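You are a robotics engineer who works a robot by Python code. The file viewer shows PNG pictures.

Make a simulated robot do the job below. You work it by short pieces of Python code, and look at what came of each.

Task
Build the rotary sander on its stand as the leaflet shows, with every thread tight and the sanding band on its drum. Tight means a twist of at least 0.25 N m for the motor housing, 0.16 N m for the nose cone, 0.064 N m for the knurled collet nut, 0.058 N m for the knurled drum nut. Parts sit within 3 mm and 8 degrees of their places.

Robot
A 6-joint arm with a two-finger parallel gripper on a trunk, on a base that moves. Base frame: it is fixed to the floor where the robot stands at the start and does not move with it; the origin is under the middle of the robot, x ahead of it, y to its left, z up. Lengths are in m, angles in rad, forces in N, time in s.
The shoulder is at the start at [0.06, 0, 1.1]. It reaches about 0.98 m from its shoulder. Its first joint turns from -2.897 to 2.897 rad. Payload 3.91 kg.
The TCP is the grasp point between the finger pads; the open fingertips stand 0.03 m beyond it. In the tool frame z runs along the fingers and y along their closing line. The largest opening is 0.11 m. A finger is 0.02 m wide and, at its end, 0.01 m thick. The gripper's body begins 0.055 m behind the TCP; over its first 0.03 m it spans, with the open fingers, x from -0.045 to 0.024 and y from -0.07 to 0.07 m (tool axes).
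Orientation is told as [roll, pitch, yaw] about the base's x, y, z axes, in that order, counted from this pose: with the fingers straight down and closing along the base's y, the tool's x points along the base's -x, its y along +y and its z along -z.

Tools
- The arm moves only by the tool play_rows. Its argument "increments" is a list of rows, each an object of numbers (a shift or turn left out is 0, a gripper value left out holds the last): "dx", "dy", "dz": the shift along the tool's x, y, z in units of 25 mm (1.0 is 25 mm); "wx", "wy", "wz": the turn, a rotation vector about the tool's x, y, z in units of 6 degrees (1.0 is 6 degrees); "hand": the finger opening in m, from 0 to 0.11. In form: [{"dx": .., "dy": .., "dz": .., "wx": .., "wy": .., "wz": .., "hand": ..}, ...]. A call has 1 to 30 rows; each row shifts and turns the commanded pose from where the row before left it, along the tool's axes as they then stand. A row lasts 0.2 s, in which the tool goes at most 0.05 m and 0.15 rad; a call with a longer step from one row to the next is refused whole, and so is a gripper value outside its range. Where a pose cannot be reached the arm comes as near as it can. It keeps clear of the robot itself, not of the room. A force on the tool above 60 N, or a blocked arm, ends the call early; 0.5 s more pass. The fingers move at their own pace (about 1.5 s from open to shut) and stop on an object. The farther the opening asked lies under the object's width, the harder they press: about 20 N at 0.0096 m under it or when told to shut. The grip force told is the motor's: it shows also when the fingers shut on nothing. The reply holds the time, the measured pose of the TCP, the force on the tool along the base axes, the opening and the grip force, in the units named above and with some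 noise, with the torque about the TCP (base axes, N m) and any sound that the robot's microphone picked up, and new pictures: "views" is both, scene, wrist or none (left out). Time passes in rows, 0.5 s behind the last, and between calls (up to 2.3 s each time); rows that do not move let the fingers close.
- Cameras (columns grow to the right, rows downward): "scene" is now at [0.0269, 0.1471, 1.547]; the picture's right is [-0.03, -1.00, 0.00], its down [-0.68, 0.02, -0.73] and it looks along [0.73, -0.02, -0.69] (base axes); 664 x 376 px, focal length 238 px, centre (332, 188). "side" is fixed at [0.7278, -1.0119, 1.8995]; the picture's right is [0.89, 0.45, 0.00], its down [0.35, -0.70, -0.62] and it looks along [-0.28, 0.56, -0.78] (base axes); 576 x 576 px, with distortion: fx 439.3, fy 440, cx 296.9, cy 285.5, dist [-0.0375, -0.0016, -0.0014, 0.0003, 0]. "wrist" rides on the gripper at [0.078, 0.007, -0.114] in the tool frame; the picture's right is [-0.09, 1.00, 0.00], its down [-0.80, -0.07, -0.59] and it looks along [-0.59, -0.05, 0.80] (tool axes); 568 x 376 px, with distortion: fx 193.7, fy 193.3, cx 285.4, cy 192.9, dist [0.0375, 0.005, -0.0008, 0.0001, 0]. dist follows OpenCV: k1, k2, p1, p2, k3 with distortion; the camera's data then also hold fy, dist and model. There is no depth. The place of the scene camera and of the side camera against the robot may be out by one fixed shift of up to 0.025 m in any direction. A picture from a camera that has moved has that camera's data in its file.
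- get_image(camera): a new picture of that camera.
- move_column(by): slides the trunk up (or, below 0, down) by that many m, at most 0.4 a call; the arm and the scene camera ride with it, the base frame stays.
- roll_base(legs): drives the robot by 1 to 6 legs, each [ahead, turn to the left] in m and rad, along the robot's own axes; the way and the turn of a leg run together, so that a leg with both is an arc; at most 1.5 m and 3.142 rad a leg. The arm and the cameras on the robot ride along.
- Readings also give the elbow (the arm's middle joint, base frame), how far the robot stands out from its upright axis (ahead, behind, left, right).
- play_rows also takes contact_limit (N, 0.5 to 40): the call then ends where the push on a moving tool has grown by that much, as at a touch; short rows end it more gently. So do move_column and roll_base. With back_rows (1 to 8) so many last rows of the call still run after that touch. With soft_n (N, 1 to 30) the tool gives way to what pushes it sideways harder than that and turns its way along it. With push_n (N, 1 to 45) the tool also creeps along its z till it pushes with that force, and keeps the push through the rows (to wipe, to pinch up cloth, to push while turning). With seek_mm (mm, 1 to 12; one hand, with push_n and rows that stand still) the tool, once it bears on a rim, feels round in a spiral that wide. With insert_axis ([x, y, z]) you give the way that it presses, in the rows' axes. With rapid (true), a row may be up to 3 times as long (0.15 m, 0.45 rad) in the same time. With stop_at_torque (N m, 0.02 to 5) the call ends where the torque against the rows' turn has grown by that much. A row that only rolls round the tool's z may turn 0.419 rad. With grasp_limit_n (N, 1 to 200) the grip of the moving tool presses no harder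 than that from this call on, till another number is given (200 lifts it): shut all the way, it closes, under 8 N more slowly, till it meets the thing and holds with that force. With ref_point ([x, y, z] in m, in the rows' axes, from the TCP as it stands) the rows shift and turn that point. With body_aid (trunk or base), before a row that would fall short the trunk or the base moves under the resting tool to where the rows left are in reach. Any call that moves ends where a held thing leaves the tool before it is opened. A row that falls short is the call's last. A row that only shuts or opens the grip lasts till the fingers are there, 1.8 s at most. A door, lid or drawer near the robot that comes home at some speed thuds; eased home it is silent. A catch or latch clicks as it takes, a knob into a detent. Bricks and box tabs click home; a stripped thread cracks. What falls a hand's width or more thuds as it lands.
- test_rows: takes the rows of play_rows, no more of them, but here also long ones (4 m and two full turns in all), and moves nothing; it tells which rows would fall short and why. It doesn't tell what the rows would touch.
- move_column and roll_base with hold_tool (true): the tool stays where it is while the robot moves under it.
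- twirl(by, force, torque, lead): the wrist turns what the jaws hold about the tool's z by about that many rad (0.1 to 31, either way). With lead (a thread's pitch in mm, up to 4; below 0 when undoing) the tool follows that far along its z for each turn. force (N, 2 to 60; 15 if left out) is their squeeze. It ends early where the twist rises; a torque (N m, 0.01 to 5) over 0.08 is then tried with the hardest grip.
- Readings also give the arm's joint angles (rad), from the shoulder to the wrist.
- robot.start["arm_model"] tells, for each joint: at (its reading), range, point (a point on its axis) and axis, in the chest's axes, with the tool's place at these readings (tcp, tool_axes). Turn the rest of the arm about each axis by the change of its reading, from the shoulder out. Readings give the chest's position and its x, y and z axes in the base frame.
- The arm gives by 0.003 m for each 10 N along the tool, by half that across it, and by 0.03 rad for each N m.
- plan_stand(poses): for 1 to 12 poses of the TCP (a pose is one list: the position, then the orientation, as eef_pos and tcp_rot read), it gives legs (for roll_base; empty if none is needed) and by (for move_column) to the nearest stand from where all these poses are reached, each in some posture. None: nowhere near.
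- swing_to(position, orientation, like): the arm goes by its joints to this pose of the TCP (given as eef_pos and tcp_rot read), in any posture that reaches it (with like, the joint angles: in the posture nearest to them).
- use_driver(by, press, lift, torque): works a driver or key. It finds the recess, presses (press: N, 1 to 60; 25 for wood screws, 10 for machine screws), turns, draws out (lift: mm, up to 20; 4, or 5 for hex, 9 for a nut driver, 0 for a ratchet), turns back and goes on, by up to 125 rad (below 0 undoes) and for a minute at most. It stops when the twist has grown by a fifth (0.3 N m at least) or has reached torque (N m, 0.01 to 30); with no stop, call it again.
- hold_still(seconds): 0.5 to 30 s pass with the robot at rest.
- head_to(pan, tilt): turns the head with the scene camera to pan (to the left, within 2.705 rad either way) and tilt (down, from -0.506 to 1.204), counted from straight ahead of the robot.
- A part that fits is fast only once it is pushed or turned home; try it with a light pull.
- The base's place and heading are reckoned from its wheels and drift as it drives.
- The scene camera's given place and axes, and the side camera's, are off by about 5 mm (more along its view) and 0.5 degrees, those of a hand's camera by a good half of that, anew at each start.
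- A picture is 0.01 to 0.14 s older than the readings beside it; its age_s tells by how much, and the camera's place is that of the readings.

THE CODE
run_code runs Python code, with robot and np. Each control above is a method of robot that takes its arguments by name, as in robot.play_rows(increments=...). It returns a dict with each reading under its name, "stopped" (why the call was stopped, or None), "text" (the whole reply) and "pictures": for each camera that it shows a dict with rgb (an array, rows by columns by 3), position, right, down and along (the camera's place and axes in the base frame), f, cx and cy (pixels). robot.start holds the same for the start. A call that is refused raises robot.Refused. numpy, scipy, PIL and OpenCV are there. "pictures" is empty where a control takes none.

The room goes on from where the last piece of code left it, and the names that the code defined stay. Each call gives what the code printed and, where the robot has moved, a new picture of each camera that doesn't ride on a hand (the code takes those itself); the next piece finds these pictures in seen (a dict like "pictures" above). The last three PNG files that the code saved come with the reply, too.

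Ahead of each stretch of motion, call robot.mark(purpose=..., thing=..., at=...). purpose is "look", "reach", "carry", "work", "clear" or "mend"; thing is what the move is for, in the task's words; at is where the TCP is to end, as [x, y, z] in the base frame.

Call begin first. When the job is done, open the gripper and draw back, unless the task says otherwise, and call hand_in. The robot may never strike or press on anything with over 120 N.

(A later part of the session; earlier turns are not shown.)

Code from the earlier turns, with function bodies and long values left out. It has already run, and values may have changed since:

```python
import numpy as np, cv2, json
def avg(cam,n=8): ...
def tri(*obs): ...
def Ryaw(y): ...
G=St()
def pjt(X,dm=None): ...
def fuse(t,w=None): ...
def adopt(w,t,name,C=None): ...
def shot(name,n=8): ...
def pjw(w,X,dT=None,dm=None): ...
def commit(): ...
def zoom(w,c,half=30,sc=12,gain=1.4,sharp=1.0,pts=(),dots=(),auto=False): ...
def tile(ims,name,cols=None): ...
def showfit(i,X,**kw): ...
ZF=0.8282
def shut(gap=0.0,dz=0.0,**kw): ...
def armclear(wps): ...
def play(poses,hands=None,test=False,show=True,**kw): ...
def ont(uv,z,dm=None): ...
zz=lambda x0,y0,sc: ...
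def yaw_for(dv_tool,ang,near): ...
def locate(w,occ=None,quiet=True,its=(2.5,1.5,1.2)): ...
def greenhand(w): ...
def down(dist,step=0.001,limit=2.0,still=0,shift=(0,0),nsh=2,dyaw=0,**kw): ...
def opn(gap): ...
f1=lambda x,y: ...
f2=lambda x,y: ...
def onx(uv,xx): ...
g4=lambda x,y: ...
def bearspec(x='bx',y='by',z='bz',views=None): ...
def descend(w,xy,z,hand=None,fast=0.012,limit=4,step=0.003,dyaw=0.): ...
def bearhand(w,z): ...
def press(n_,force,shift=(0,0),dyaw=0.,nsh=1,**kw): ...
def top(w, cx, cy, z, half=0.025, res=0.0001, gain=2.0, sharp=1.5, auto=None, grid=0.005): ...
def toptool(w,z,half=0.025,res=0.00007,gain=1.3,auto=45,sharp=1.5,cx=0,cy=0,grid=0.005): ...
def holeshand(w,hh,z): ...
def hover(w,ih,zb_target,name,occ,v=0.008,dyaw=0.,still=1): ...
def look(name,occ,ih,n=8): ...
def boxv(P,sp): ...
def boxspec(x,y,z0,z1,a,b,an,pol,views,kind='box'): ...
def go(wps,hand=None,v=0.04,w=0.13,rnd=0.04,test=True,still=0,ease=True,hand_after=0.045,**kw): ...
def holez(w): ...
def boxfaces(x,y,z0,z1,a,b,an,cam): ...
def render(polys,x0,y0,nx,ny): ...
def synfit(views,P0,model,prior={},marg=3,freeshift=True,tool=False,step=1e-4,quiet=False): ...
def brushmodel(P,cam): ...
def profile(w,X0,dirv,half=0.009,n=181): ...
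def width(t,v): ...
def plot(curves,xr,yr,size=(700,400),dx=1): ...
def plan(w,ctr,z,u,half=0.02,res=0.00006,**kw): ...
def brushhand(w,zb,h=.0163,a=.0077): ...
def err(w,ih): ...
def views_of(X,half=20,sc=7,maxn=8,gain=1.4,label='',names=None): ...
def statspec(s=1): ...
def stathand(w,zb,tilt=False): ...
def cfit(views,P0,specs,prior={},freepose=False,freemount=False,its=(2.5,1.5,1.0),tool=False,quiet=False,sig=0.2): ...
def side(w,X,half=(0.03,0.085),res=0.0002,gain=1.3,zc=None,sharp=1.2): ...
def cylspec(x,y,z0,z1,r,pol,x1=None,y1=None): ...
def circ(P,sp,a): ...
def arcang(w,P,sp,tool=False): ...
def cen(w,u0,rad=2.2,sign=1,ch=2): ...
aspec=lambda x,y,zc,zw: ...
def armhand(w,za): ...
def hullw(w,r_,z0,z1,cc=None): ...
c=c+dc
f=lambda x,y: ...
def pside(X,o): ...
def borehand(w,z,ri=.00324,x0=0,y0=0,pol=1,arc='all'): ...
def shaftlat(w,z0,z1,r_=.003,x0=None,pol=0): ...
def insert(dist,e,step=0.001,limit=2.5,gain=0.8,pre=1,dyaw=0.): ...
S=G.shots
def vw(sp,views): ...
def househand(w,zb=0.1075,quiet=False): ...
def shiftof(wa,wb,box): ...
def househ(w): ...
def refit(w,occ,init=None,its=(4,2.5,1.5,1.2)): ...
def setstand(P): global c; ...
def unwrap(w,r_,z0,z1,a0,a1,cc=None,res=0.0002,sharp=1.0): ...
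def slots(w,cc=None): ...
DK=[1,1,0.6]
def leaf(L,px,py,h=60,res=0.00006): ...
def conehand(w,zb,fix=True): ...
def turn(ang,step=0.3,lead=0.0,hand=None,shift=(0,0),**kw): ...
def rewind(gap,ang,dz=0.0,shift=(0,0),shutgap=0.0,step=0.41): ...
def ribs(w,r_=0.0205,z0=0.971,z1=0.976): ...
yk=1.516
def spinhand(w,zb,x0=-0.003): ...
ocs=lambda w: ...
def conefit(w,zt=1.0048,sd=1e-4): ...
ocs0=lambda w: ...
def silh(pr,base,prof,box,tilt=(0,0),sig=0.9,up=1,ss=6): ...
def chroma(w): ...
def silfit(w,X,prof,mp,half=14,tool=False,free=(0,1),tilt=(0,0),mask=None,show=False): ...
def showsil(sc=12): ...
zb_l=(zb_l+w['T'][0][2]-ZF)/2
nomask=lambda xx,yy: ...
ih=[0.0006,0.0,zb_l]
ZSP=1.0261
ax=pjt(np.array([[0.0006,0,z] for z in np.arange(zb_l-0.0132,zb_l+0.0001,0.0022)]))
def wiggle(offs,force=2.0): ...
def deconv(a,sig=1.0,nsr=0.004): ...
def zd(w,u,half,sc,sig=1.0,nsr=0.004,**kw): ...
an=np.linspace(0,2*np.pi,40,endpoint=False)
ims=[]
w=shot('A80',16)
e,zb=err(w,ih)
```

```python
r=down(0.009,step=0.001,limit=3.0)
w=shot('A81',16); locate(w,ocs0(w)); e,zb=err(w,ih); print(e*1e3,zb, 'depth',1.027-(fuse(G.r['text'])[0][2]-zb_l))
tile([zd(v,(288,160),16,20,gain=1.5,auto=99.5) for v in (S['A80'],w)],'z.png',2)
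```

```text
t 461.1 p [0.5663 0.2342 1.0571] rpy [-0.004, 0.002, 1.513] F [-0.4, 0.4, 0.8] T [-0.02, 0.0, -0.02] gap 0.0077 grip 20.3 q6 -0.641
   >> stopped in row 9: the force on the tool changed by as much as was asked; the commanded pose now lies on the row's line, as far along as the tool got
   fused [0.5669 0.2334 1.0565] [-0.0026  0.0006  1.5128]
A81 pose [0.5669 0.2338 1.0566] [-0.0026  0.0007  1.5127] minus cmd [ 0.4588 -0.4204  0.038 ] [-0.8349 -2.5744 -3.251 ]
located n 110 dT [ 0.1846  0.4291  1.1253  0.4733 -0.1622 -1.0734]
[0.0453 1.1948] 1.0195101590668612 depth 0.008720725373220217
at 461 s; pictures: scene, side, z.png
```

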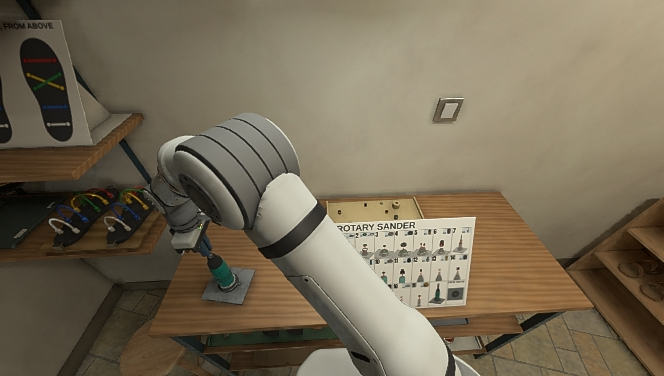

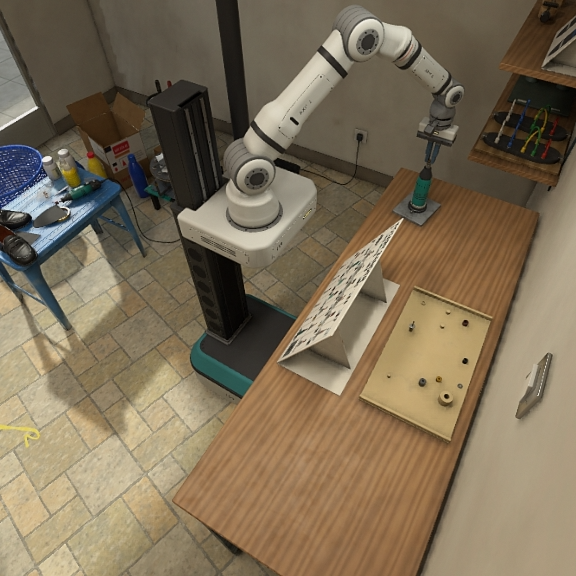

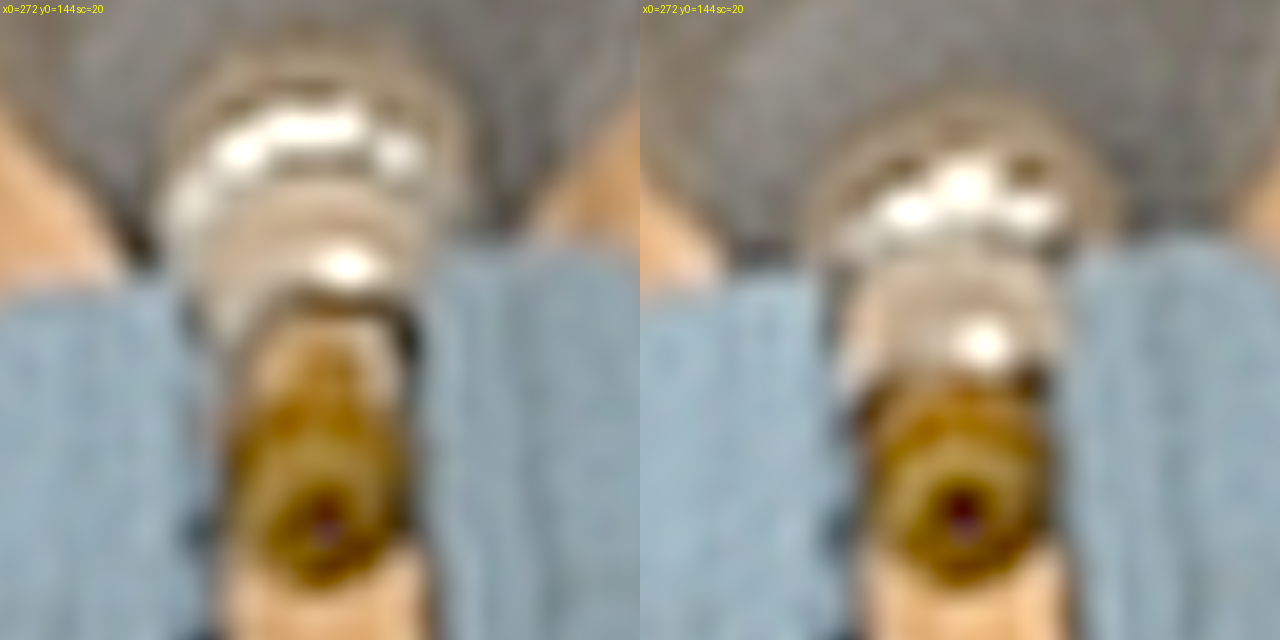

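```python
robot.mark(purpose="clear", thing="collet", at=[c[0],c[1],1.09])
p=G.C[:3,3].copy(); R=G.C[:3,:3].copy()
play([(p+[0,0,0.0005],R),(p+[0,0,0.0005],R)],[0.023,0.023])
w=shot('A82',16); locate(w,ocs0(w)); Q=conefit(w)
ctr=pjw(w,np.array([[c[0]+G.tgt[0],c[1]+G.tgt[1],z] for z in (1.027,1.0315,1.035)]))
tile([zd(w,(288,160),20,18,gain=1.5,auto=99.5,dots=ctr)],'z.png',1)
Xn=[0.782,-0.419,0.84]
tile(views_of(Xn,half=18,sc=10,maxn=12,gain=2.0),'a.png',4)
```

```text
t 461.9 p [0.5665 0.2339 1.0583] rpy [-0.002, 0.002, 1.513] F [0.1, 0.0, 0.5] T [0.01, 0.02, -0.01] gap 0.0229 grip 0.1 q6 -0.639
   fused [0.567  0.2332 1.0576] [-0.0017  0.0007  1.5116]
A82 pose [0.5669 0.2335 1.0577] [-0.0015  0.001   1.5118] minus cmd [ 0.3932 -0.6513  0.6899] [-1.1237 -1.401  -4.1978]
located n 110 dT [ 0.15    0.6771  1.1403  0.8405 -0.0893 -0.7816]
fit n 31 mad px 0.298 x=566.73(0.13) y=232.26(0.15) zt=1004.80(0.10) r0=20.37(0.10)
at 462 s; pictures: scene, side, z.png, a.png
```

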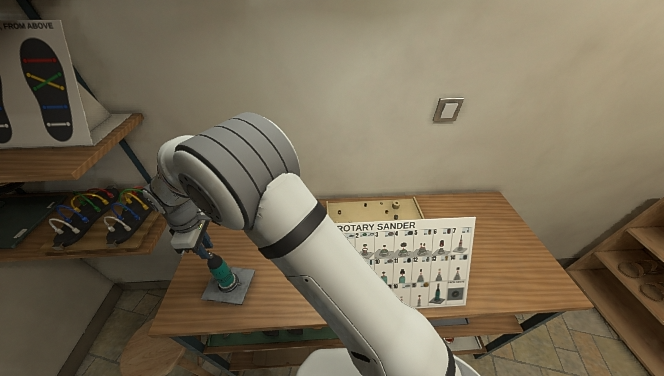

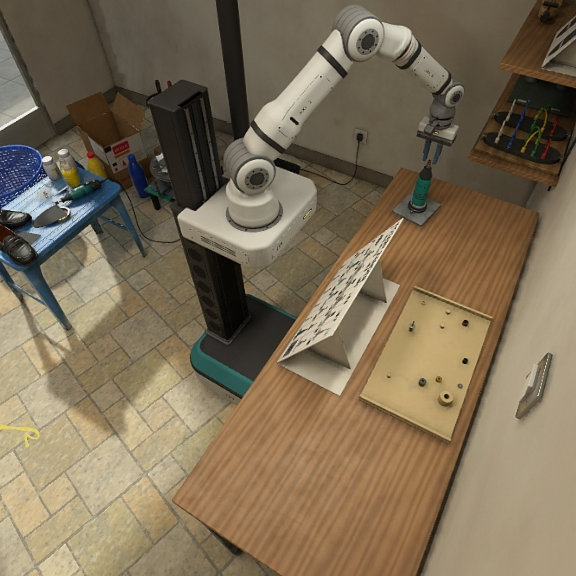

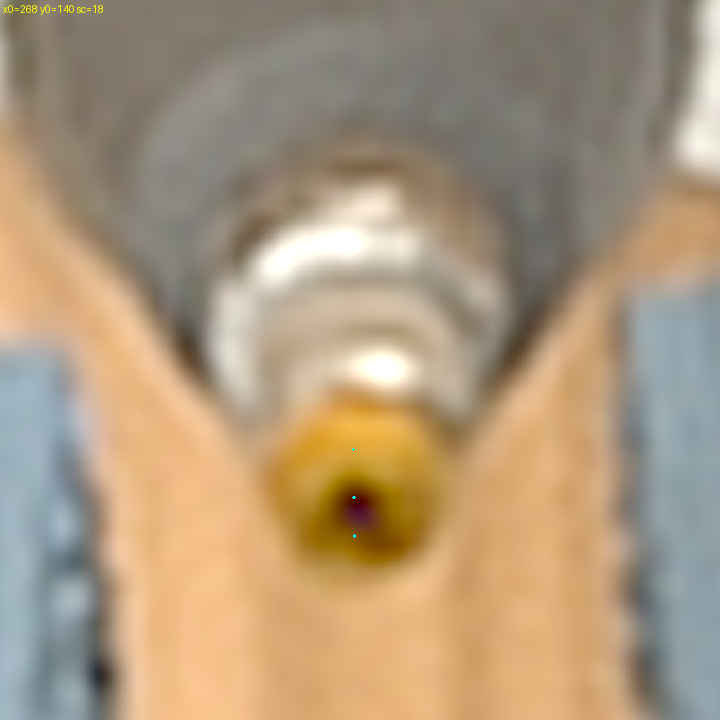

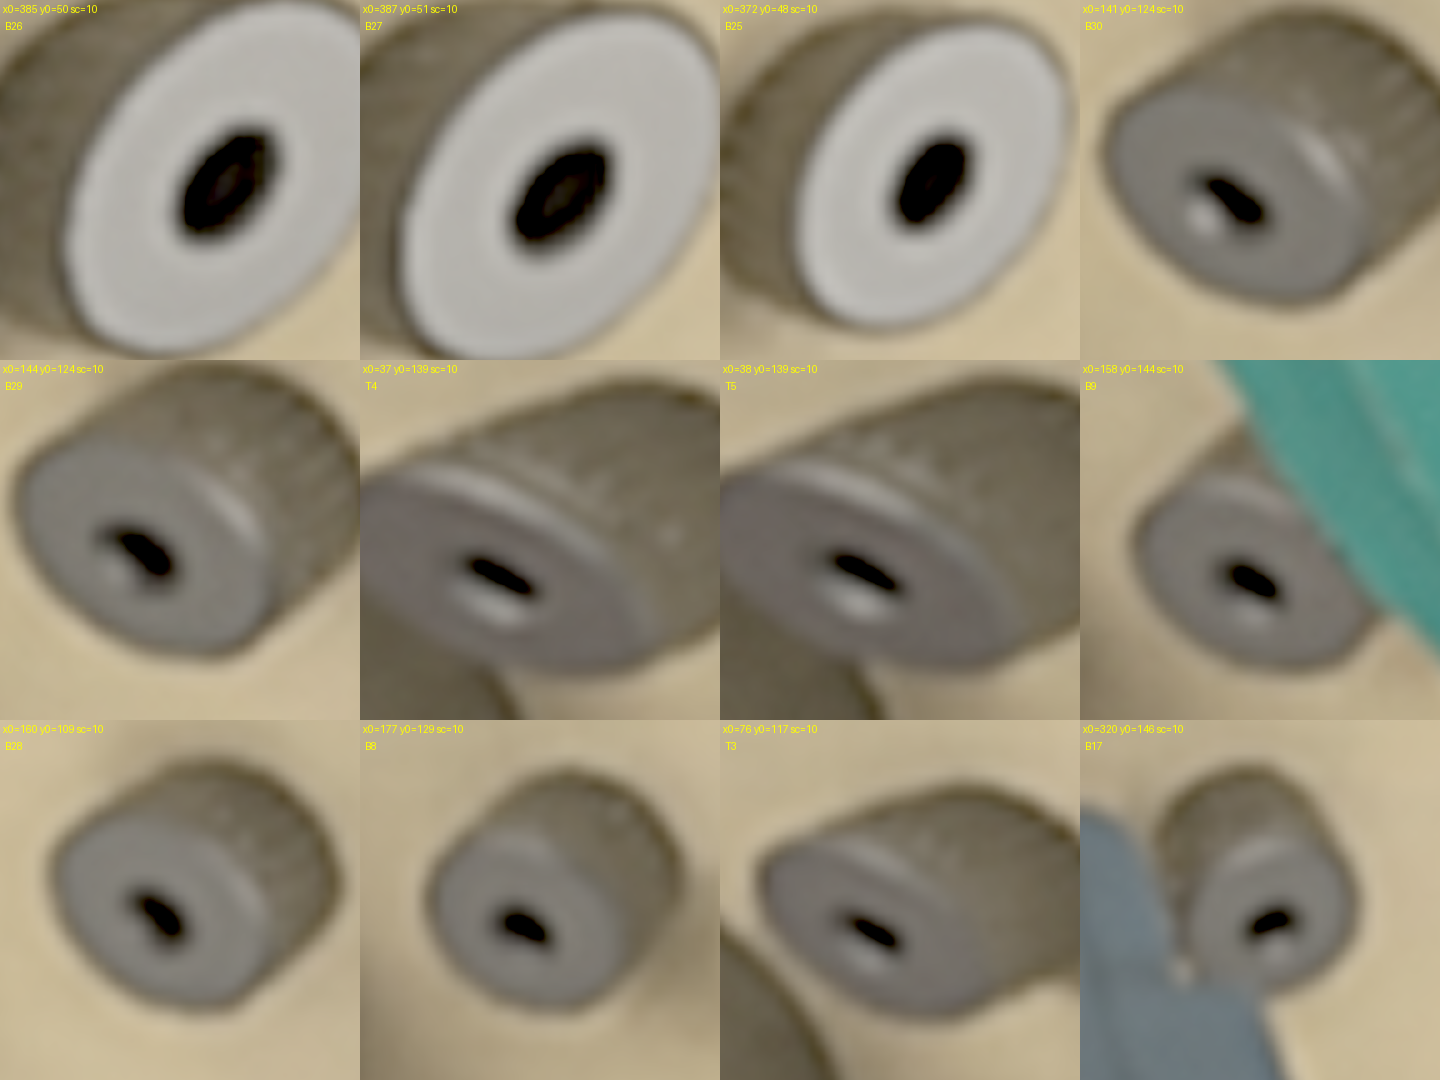

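```python
nv_=[S[k] for k in ['B25','B26','B28','B29','B8','T3','B17','B22','B23']]
X,res=tri((S['B25'],np.array([372+21.3,48+18.0])-.5),(S['B28'],np.array([160+15.5,109+19.8])-.5),(S['B8'],np.array([177+16,129+21.2])-.5)); print(X,res)
def nutspecs(): return [('x','y',ZF,'r0','near',DK),('x','y','zt','rt','far',DK),cylspec('x','y',ZF+0.002,ZF+0.014,'r0',DK)]
NP=cfit(nv_[2:],dict(x=X[0],y=X[1],zt=X[2],r0=.0082,rt=.008),nutspecs(),freepose=True,its=(3,2,1.5))
tile([showfit(i,[NP['x'],NP['y'],.838],half=20,sc=10,gain=2) for i in range(7)],'z.png',4); commit()
```

```text
[ 0.7823 -0.4194  0.8444] [0.0001, 0.0001, 0.0002]
fit n 247 mad px 0.099 x=782.38(0.20) y=-419.31(0.19) zt=843.99(0.21) r0=8.52(0.03) rt=8.36(0.11)
at 462 s; pictures: z.png
```

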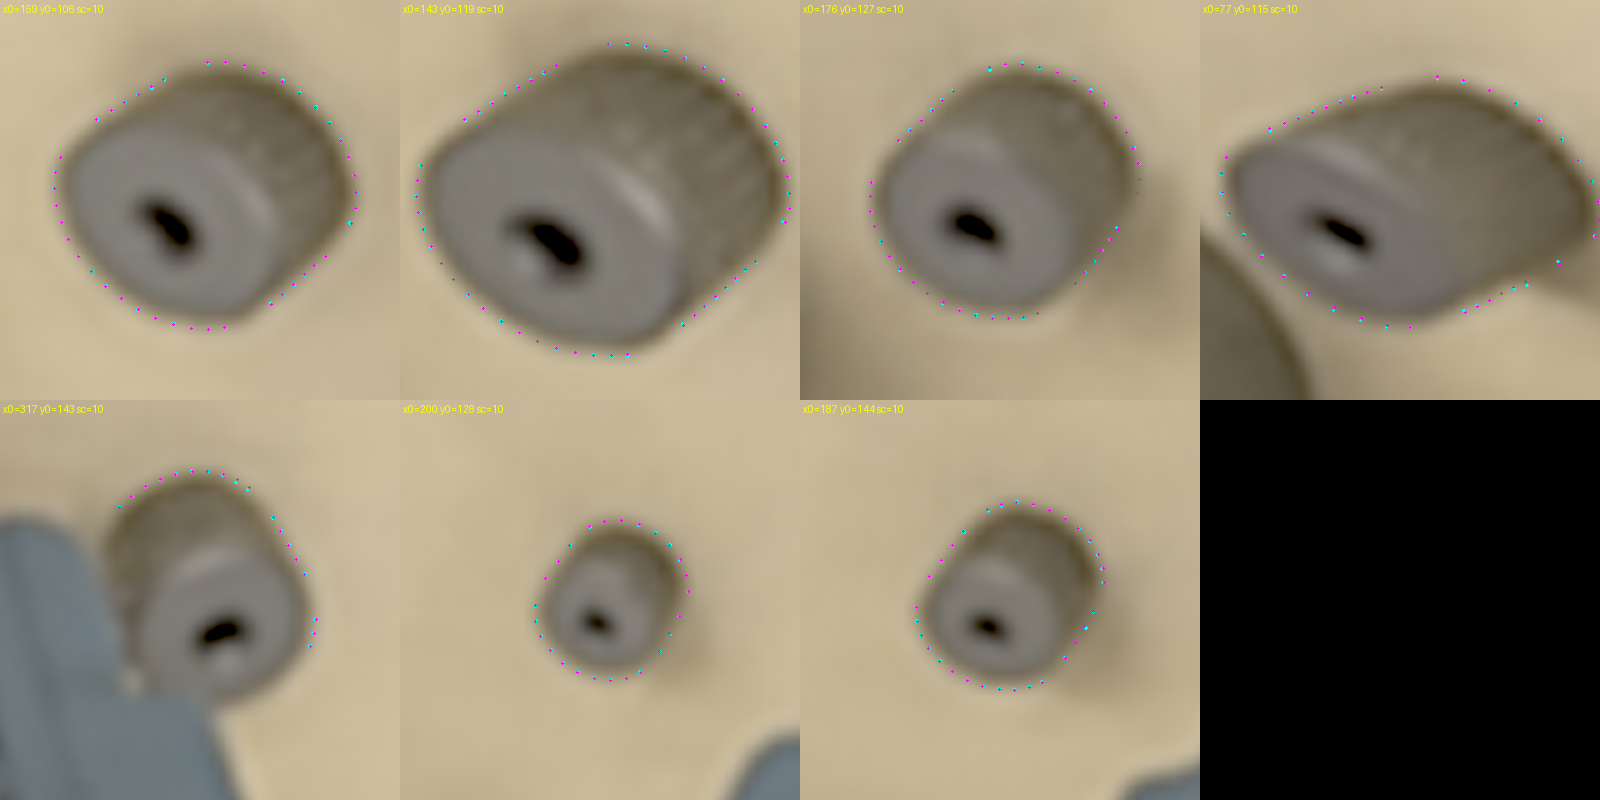

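```python
yn=1.9
robot.mark(purpose="reach", thing="knurled collet nut", at=[NP['x'],NP['y'],0.861])
p=G.C[:3,3].copy(); R=Ryaw(yn)
wps=[(np.array([p[0],p[1],1.09]),Ryaw(yk)),(np.array([0.74,0.0,1.05]),Ryaw(1.65)),(np.array([NP['x']-0.002,NP['y']+0.02,0.935]),R),(np.array([NP['x']-0.0015,NP['y'],0.884]),R)]
armclear(wps)
r=go(wps,hand=0.027,rnd=0.025,still=1,hand_after=0.05)
w=shot('B38')
nv2_=nv_[2:]+[w]
NP=cfit(nv2_,NP,nutspecs(),freepose=True,its=(3,2,1.5)); print(G.fit['dT'][-1]*1e3)
tile([showfit(len(nv2_)-1,[NP['x'],NP['y'],.84],half=(35,30),sc=12,gain=1.8)],'z.png',1); commit(); print(w['T'][0])
```

```text
arm axis clear 0.161 camera/body clear 0.101
t 466.7 p [ 0.7809 -0.4212  0.8852] rpy [0.001, -0.003, 1.894] F [0.3, -0.2, -0.8] T [-0.01, 0.0, 0.0] gap 0.0266 grip 0.0 q6 -2.215
   fused [ 0.7806 -0.4217  0.8844] [ 0.001  -0.0046  1.8933]
B38 pose [ 0.7805 -0.4214  0.8845] [ 0.0014 -0.0044  1.8932] minus cmd [-0.3478 -2.1375  0.461 ] [ 3.7178  2.7263 -6.7503]
fit n 289 mad px 0.102 x=782.36(0.18) y=-419.42(0.18) zt=843.95(0.20) r0=8.53(0.03) rt=8.39(0.10)
[ 0.1574  0.5772  0.1242  0.2589 -0.0585  0.0052]
[ 0.7807 -0.4209  0.8846]
at 467 s; pictures: scene, side, z.png
```

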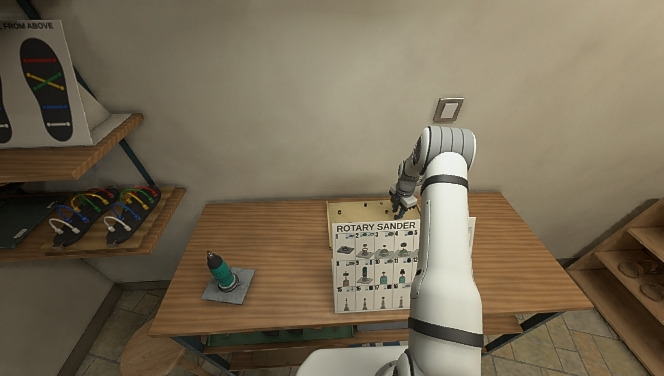

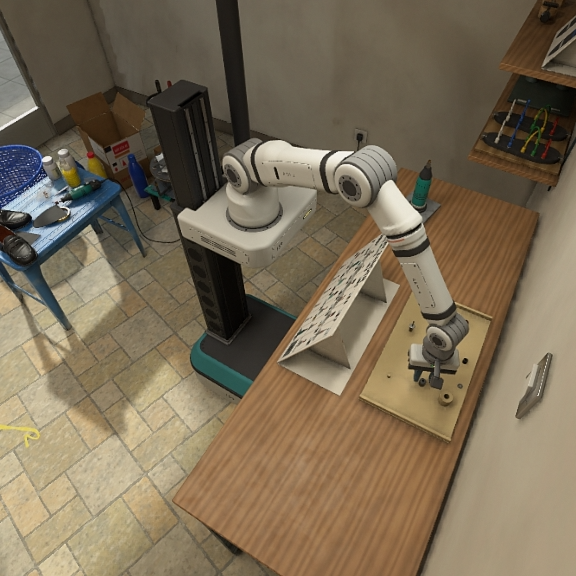

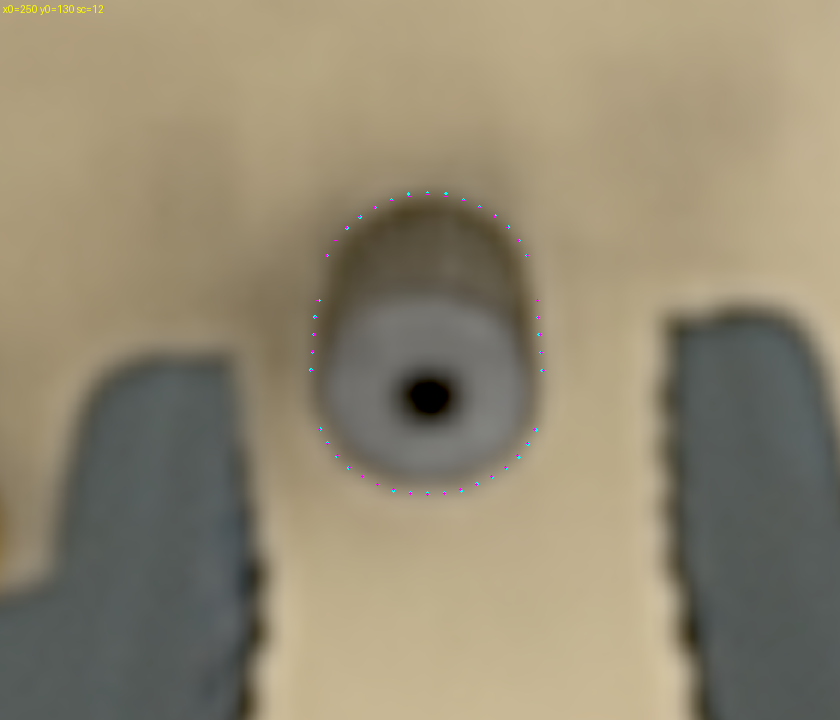

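```python
r=descend(w,(NP['x']-0.0007,NP['y']-0.0005),0.8608,step=0.004,limit=3)
w=shot('B39',6)
def nuthand(w,zb,sz=3e-4):
    return cfit([w],dict(x=0.,y=0.,zb=zb,h=NP['zt']-ZF,r0=NP['r0'],rt=NP['rt']),[('x','y','zb','r0','near',DK),('x','y','zb-h','rt','far',DK)],prior=dict(zb=sz,h=0,r0=1e-4,rt=1e-4),tool=True,its=(3,2,1.5))
Q=nuthand(w,w['T'][0][2]-ZF); print(w['T'][1].T@(np.array([NP['x'],NP['y'],ZF])-w['T'][0])*1e3)
```

```text
t 468.3 p [ 0.7808 -0.4204  0.8619] rpy [0.001, -0.003, 1.894] F [0.6, 0.0, 0.5] T [0.0, -0.02, 0.03] gap 0.0266 grip 0.0 q6 -2.211
   fused [ 0.7812 -0.4205  0.8605] [ 0.0011 -0.0046  1.8927]
B39 pose [ 0.7815 -0.4202  0.8604] [ 0.0012 -0.0045  1.8927] minus cmd [-0.3834 -1.8302  0.1978] [ 3.8494  2.6185 -7.3077]
fit n 37 mad px 0.089 x=0.51(0.20) y=-0.86(0.09) zb=32.23(0.29) r0=8.50(0.08) rt=8.39(0.08)
[-0.3034 -1.131  32.2129]
at 468 s; pictures: scene, side
```

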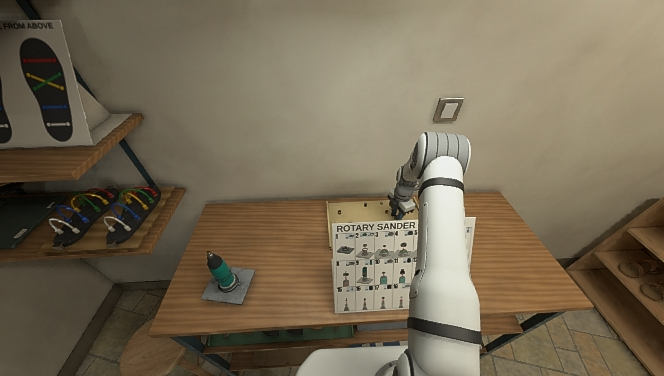

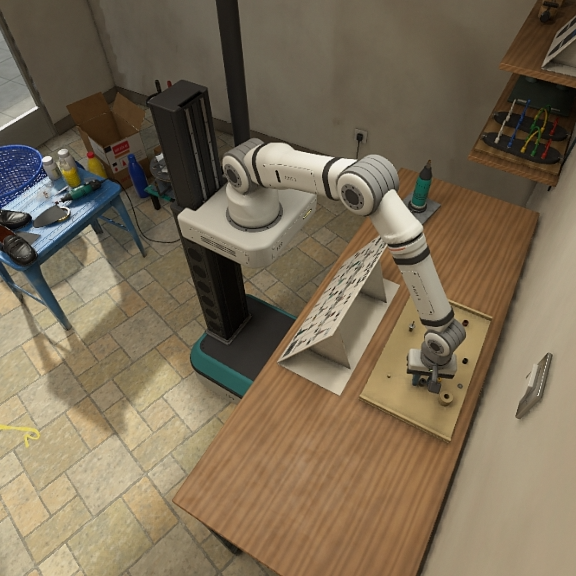

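```python
r=shut(); w=shot('B40'); zb_n=(w['T'][0][2]+S['B39']['T'][0][2])/2-ZF
Q=nuthand(w,zb_n)
tile([showfit(0,[0,0,.025],half=20,sc=16,gain=1.8)],'z.png',1)
```

```text
t 469.1 p [ 0.7812 -0.4204  0.8615] rpy [0.001, -0.004, 1.903] F [0.02, -0.01, 0.27] T [-0.02, -0.01, -0.01] gap 0.0167 grip 19.8 q6 -2.22
   fused [ 0.782  -0.4206  0.8606] [ 0.0002 -0.0043  1.9017]
B40 pose [ 0.7819 -0.4204  0.8607] [ 0.0003 -0.0041  1.9019] minus cmd [ 0.0148 -2.0541  0.4522] [3.8363 1.5989 1.8991]
fit n 32 mad px 0.142 x=0.03(0.20) y=-0.11(0.11) zb=32.35(0.29) r0=8.51(0.09) rt=8.38(0.08)
at 469 s; pictures: scene, side, z.png
```

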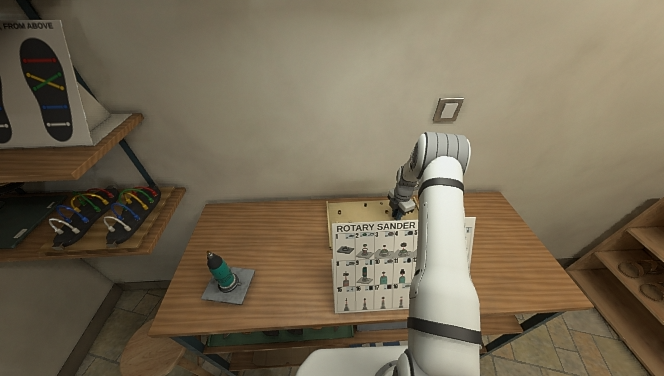

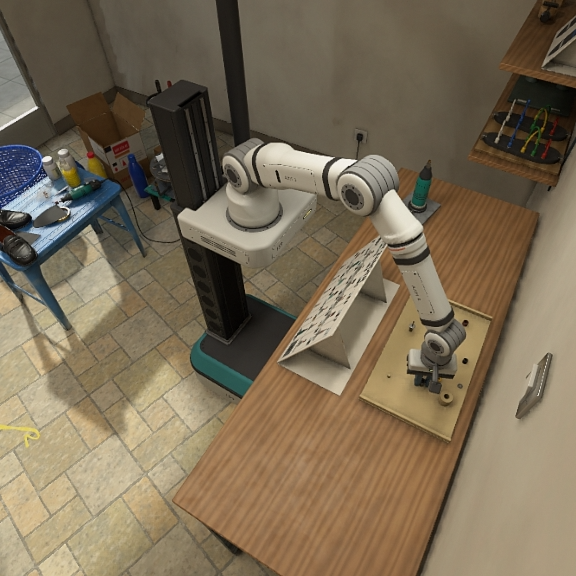

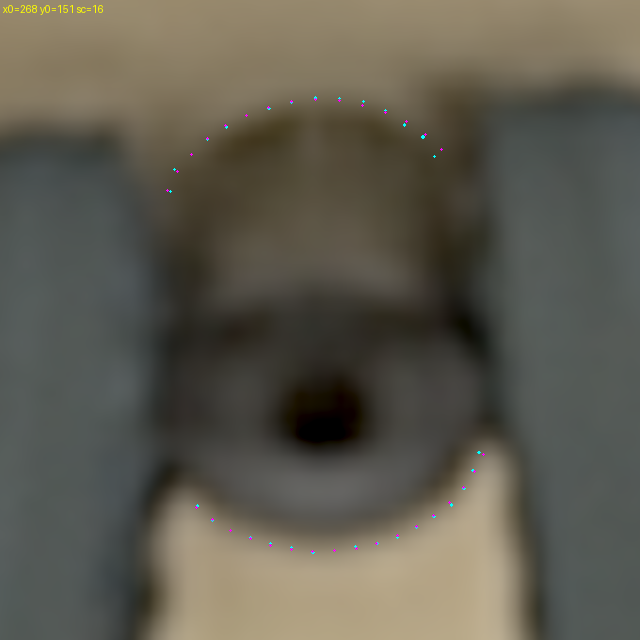

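```python
zb_n=0.0324; ih=[0.0,0.0,zb_n]; ZCL=1.0315; y0=3.6
cc=c+G.tgt-np.array([0.0004,-0.0003])
robot.mark(purpose="carry", thing="knurled collet nut", at=[cc[0],cc[1],1.055])
p=G.C[:3,3].copy()
wps=[(np.array([p[0],p[1],0.92]),Ryaw(yn)),(np.array([0.73,0.0,1.075]),Ryaw(2.7)),(np.array([cc[0],cc[1],1.10]),Ryaw(y0)),(np.array([cc[0],cc[1],ZCL+0.006+zb_n]),Ryaw(y0))]
armclear(wps)
r=go(wps,rnd=0.025,still=1)
w=shot('A83',12); locate(w,ocs0(w)); e,zb=err(w,ih); print(e*1e3,zb); Q=conefit(w); Q=nuthand(w,zb_n)
tile([zd(w,(288,155),26,14,gain=1.5,auto=99.5,dots=pjw(w,np.array([[c[0]+G.tgt[0],c[1]+G.tgt[1],z] for z in (1.006,1.017,1.027)])))],'z.png',1)
```

```text
arm axis clear 0.16 camera/body clear 0.123
t 474.1 p [0.5662 0.2306 1.0704] rpy [0.0, 0.007, -2.683] F [-0.4, 0.1, -0.9] T [-0.01, -0.02, -0.01] gap 0.0167 grip 20.2 q6 -2.731
   fused [0.5666 0.2308 1.07  ] [-0.0019  0.008  -2.6831]
A83 pose [0.5666 0.2311 1.0698] [-0.0016  0.0077 -2.6833] minus cmd [-0.1654 -1.6101 -0.0961] [ 4.899  -6.207  -0.0967]
located n 112 dT [ 0.2477  0.2652  1.0108  0.4978 -0.326   0.3849]
[-0.106 -0.87 ] 1.0384158830987988
fit n 27 mad px 0.248 x=567.59(0.16) y=233.19(0.15) zt=1004.80(0.10) r0=20.39(0.10)
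fit n 20 mad px 0.179 x=-0.24(0.23) y=-0.14(0.11) zb=32.42(0.29) r0=8.51(0.09) rt=8.38(0.09)
at 474 s; pictures: scene, side, z.png
```

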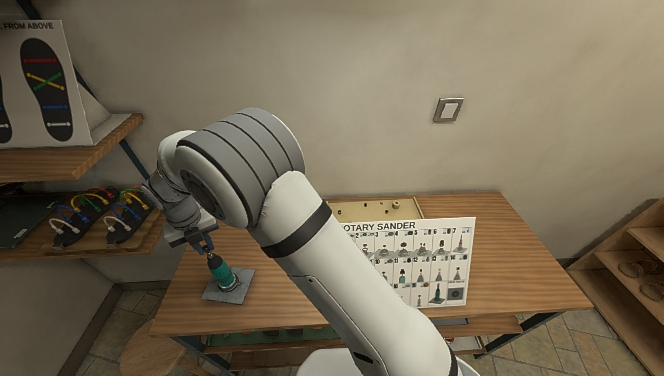

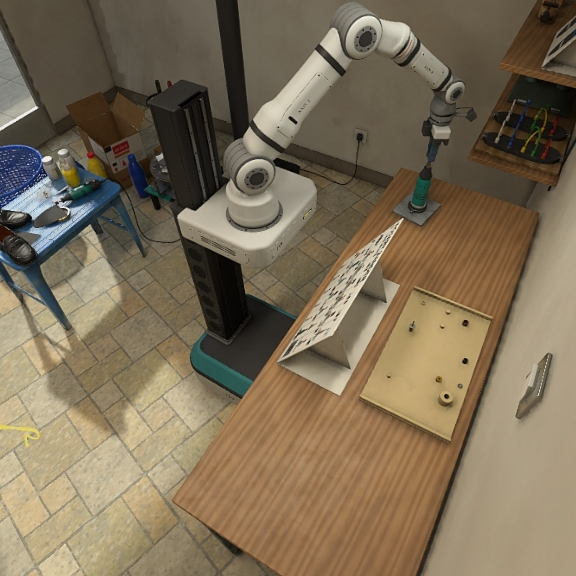

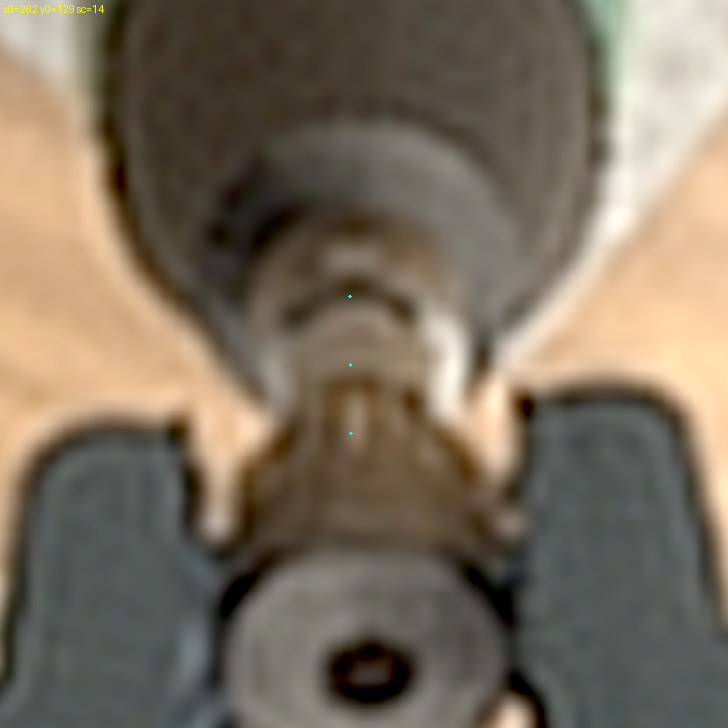

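```python
r=insert(0.019,np.array([0.0001,-0.0005]),step=0.001,limit=2.5,gain=1.0,pre=1)
w=shot('A84',12); locate(w,ocs0(w)); e,zb=err(w,ih); print(e*1e3,zb,fuse(G.r['text'])[0][2]-zb_n); Q=conefit(w)
tile([zd(w,(288,160),26,14,gain=1.5,auto=99.5)],'z.png',1)
```

```text
t 478.7 p [0.5671 0.2313 1.0529] rpy [0.0, 0.007, -2.683] F [-0.3, -0.9, 1.5] T [-0.02, -0.01, 0.01] gap 0.0167 grip 20.1 q6 -2.73
   >> stopped in row 20: the force on the tool changed by as much as was asked; the commanded pose now lies on the row's line, as far along as the tool got
   fused [0.5671 0.2311 1.0531] [-0.0015  0.0069 -2.6837]
A84 pose [0.5672 0.2314 1.0531] [-0.0013  0.0069 -2.6838] minus cmd [ 0.5496 -1.8096  0.1401] [ 4.2132 -5.6087 -0.6122]
located n 113 dT [ 0.1251  0.47    1.1558  0.8094 -0.0771  0.5669]
[ 0.3589 -0.3768] 1.0218992233627777 1.0206815164130545
fit n 30 mad px 0.229 x=567.94(0.16) y=232.93(0.12) zt=1004.80(0.10) r0=20.37(0.10)
at 479 s; pictures: scene, side, z.png
```

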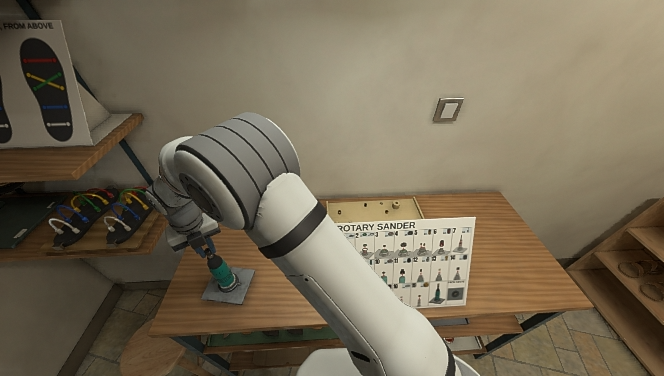

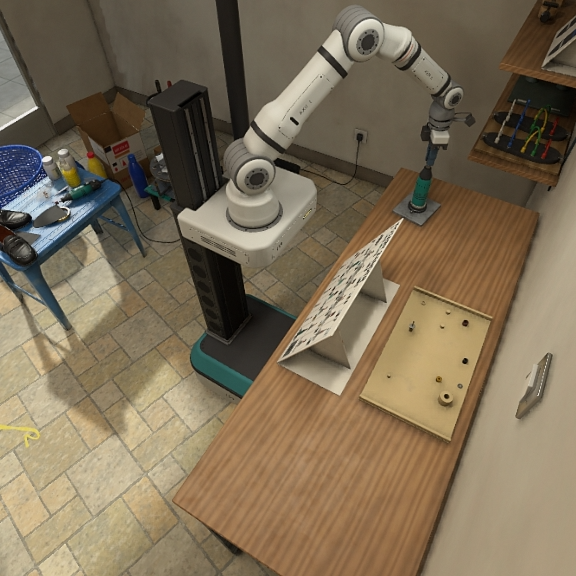

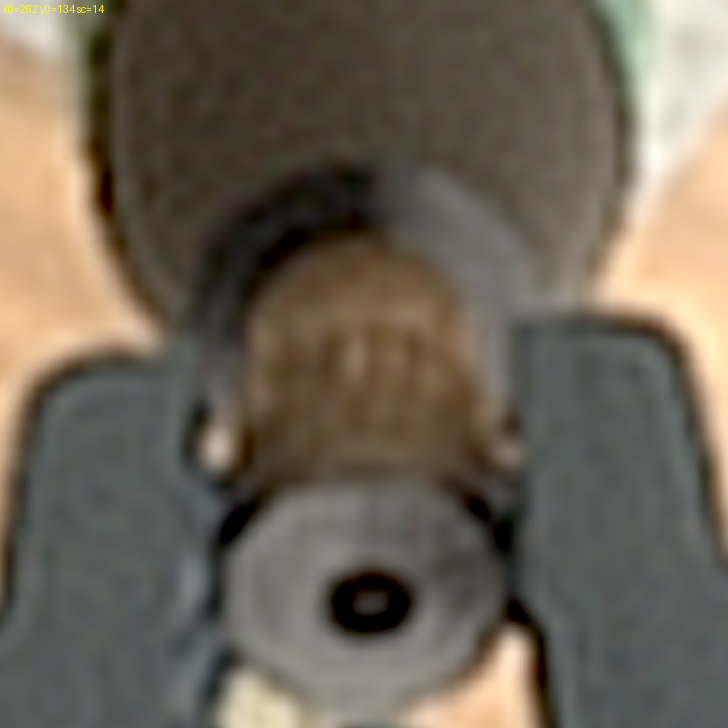

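```python
robot.mark(purpose="work", thing="knurled collet nut", at=[c[0],c[1],1.050])
r=turn(5.5,step=0.3,push_n=2,stop_at_torque=0.09)
w=shot('A85',12); locate(w,ocs0(w)); e,zb=err(w,ih); print(e*1e3,zb,fuse(G.r['text'])[0][2]-zb_n); Q=conefit(w)
print('in-hand',shiftof(S['A84'],w,(283,172,295,183)))
tile([zd(w,(288,160),26,14,gain=1.5,auto=99.5)],'z.png',1)
```

```text
t 483.0 p [0.5674 0.2326 1.0528] rpy [0.002, 0.0, -1.901] F [0.9, 0.9, 0.0] T [-0.01, -0.04, 0.0] gap 0.0167 grip 20.2 q6 2.768
   fused [0.5673 0.2317 1.052 ] [ 0.0008 -0.0005 -1.8998]
A85 pose [0.5672 0.232  1.0522] [ 0.0012 -0.0004 -1.9002] minus cmd [ 0.5439 -1.1492  0.3451] [-0.7816 -0.951  -0.1839]
located n 108 dT [ 0.5144  0.2277  1.1442  0.4279 -0.7923  0.3819]
[ 0.6148 -0.1329] 1.0209869510439782 1.0195765916235704
fit n 29 mad px 0.158 x=568.02(0.13) y=233.38(0.14) zt=1004.80(0.10) r0=20.43(0.10)
in-hand [-0.12  0.07  0.7 ]
at 483 s; pictures: scene, side, z.png
```

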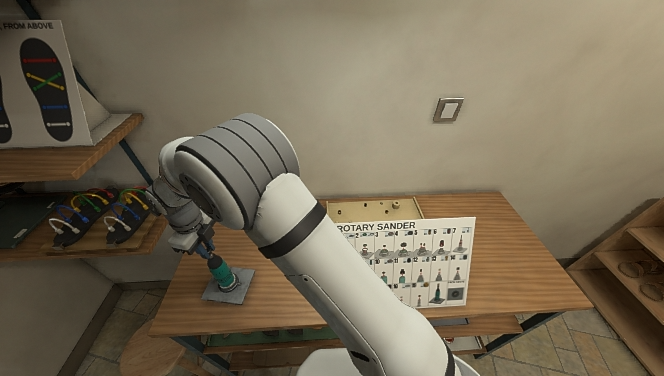

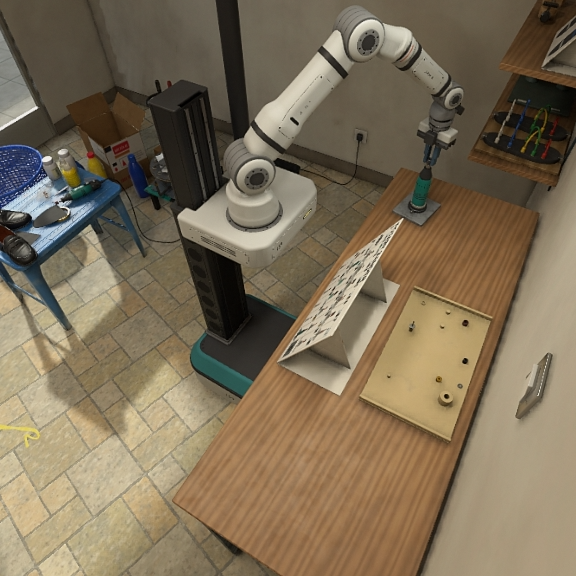

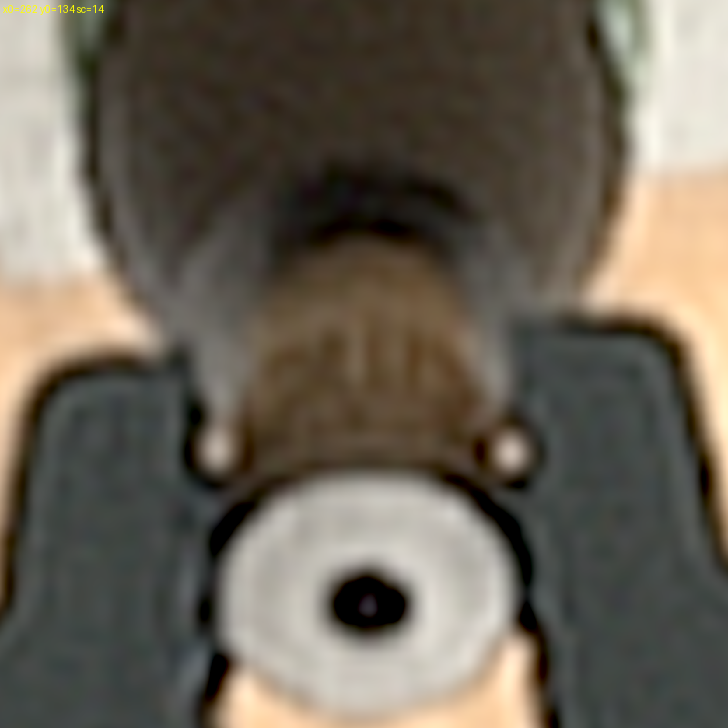

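```python
r=rewind(0.025,5.5,dz=0.0004)
if not r['stopped']: r=turn(5.5,step=0.3,push_n=2,stop_at_torque=0.07)
w=shot('A86',12); locate(w,ocs0(w)); e,zb=err(w,ih); print(e*1e3,zb,fuse(G.r['text'])[0][2]-zb_n); Q=conefit(w)
print('in-hand',shiftof(S['A85'],w,(283,172,295,183)))
tile([zd(w,(288,160),26,14,gain=1.5,auto=99.5)],'z.png',1)
```

```text
t 487.4 p [0.567  0.2327 1.0527] rpy [0.001, 0.003, -2.687] F [-0.7, -0.6, 1.0] T [0.03, 0.01, 0.01] gap 0.0161 grip 20.0 q6 -2.73
   fused [0.5669 0.2318 1.0523] [-0.0008  0.0021 -2.6861]
t 491.7 p [0.567  0.2316 1.0526] rpy [-0.001, -0.003, -1.906] F [0.8, 0.8, 0.8] T [0.01, 0.03, 0.02] gap 0.0161 grip 19.8 q6 2.777
   fused [0.5672 0.2314 1.0517] [-0.0004 -0.0018 -1.9072]
A86 pose [0.5673 0.232  1.0518] [ 0.0001 -0.0019 -1.9074] minus cmd [ 0.6311 -1.2122  0.1335] [-1.7776  0.5512 -7.3553]
located n 107 dT [ 0.5914  0.2538  1.2771  0.4267 -0.8865  0.8359]
[ 0.7332 -0.2021] 1.0206944785845014 1.019294070124836
fit n 29 mad px 0.182 x=568.00(0.14) y=233.24(0.14) zt=1004.80(0.10) r0=20.44(0.10)
in-hand [-0.08 -0.16  1.02]
at 492 s; pictures: scene, side, z.png
```

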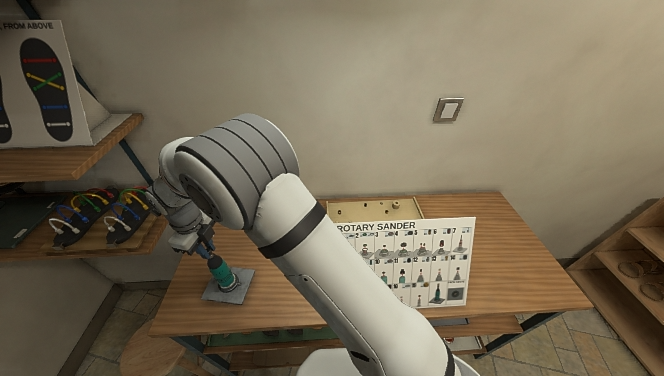

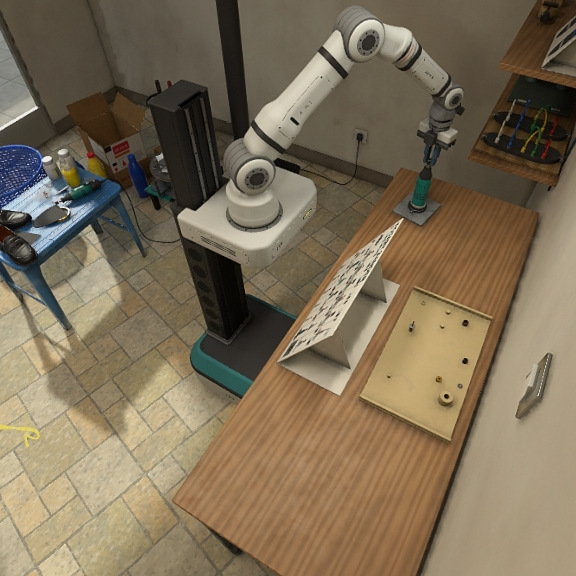

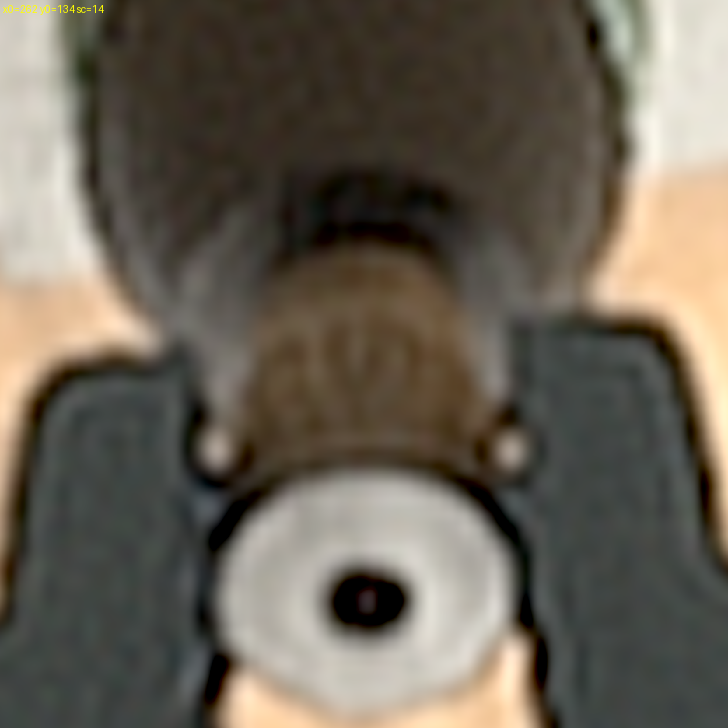

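```python
def adv(a,b):
    n_=shiftof(a,b,(280,165,297,186)); k_=shiftof(a,b,(270,118,306,135)); return round(float(n_[1]),2),round(float(k_[1]),2)
print(adv(S['A85'],S['A86']))
prev=S['A86']
for i in range(2):
    r=rewind(0.025,5.5,dz=0.0)
    if r['stopped']: break
    r=turn(5.5,step=0.3,push_n=2,stop_at_torque=0.07)
    w=shot(f'A{87+i}',12); locate(w,ocs0(w)); print(fuse(G.r['text'])[0][2]-zb_n, adv(prev,w) if not r['stopped'] else ''); prev=w
    if r['stopped']: break
tile([zd(w,(288,160),26,14,gain=1.5,auto=99.5)],'z.png',1)
```

```text
(-0.16, 0.13)
t 495.8 p [0.5677 0.2319 1.0518] rpy [0.003, 0.003, -2.683] F [-0.2, 0.8, 0.1] T [0.0, 0.04, 0.04] gap 0.0162 grip 19.7 q6 -2.728
   fused [0.5678 0.2315 1.0512] [ 0.0017  0.0041 -2.6837]
t 500.2 p [0.567  0.2328 1.0499] rpy [0.003, 0.001, -1.908] F [-0.3, 0.0, 0.1] T [-0.02, -0.01, 0.0] gap 0.0163 grip 19.7 q6 2.777
   fused [0.5672 0.232  1.0497] [ 0.0017  0.001  -1.908 ]
A87 pose [0.5674 0.2326 1.0499] [ 0.0014  0.001  -1.908 ] minus cmd [ 0.731  -0.5826 -0.3133] [ 0.4797 -1.637  -7.9654]
located n 104 dT [ 0.674   0.0504  1.1369  0.0997 -1.0407  0.2736]
1.0173351304986418 (1.27, 1.05)
t 504.7 p [0.5668 0.2324 1.0494] rpy [0.003, -0.004, -2.686] F [0.4, 0.7, -0.1] T [-0.05, -0.01, -0.01] gap 0.0166 grip 19.9 q6 -2.728
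   fused [0.5671 0.2317 1.0497] [ 0.0018 -0.0025 -2.6861]
t 509.1 p [0.567  0.2319 1.0489] rpy [-0.002, 0.003, -1.908] F [-0.2, -1.0, 0.5] T [-0.06, 0.04, -0.01] gap 0.0165 grip 20.1 q6 2.77
   fused [0.5677 0.2312 1.0489] [-0.0023  0.0031 -1.9075]
A88 pose [0.5676 0.2316 1.049 ] [-0.0019  0.003  -1.9071] minus cmd [ 0.9702 -1.5701 -0.4337] [ 3.4738  0.8216 -7.0584]
located n 109 dT [ 0.6699  0.0633  1.2621  0.1648 -1.0096  0.5715]
1.0165405506248744 (-0.9, -0.1)
at 509 s; pictures: scene, side, z.png
```

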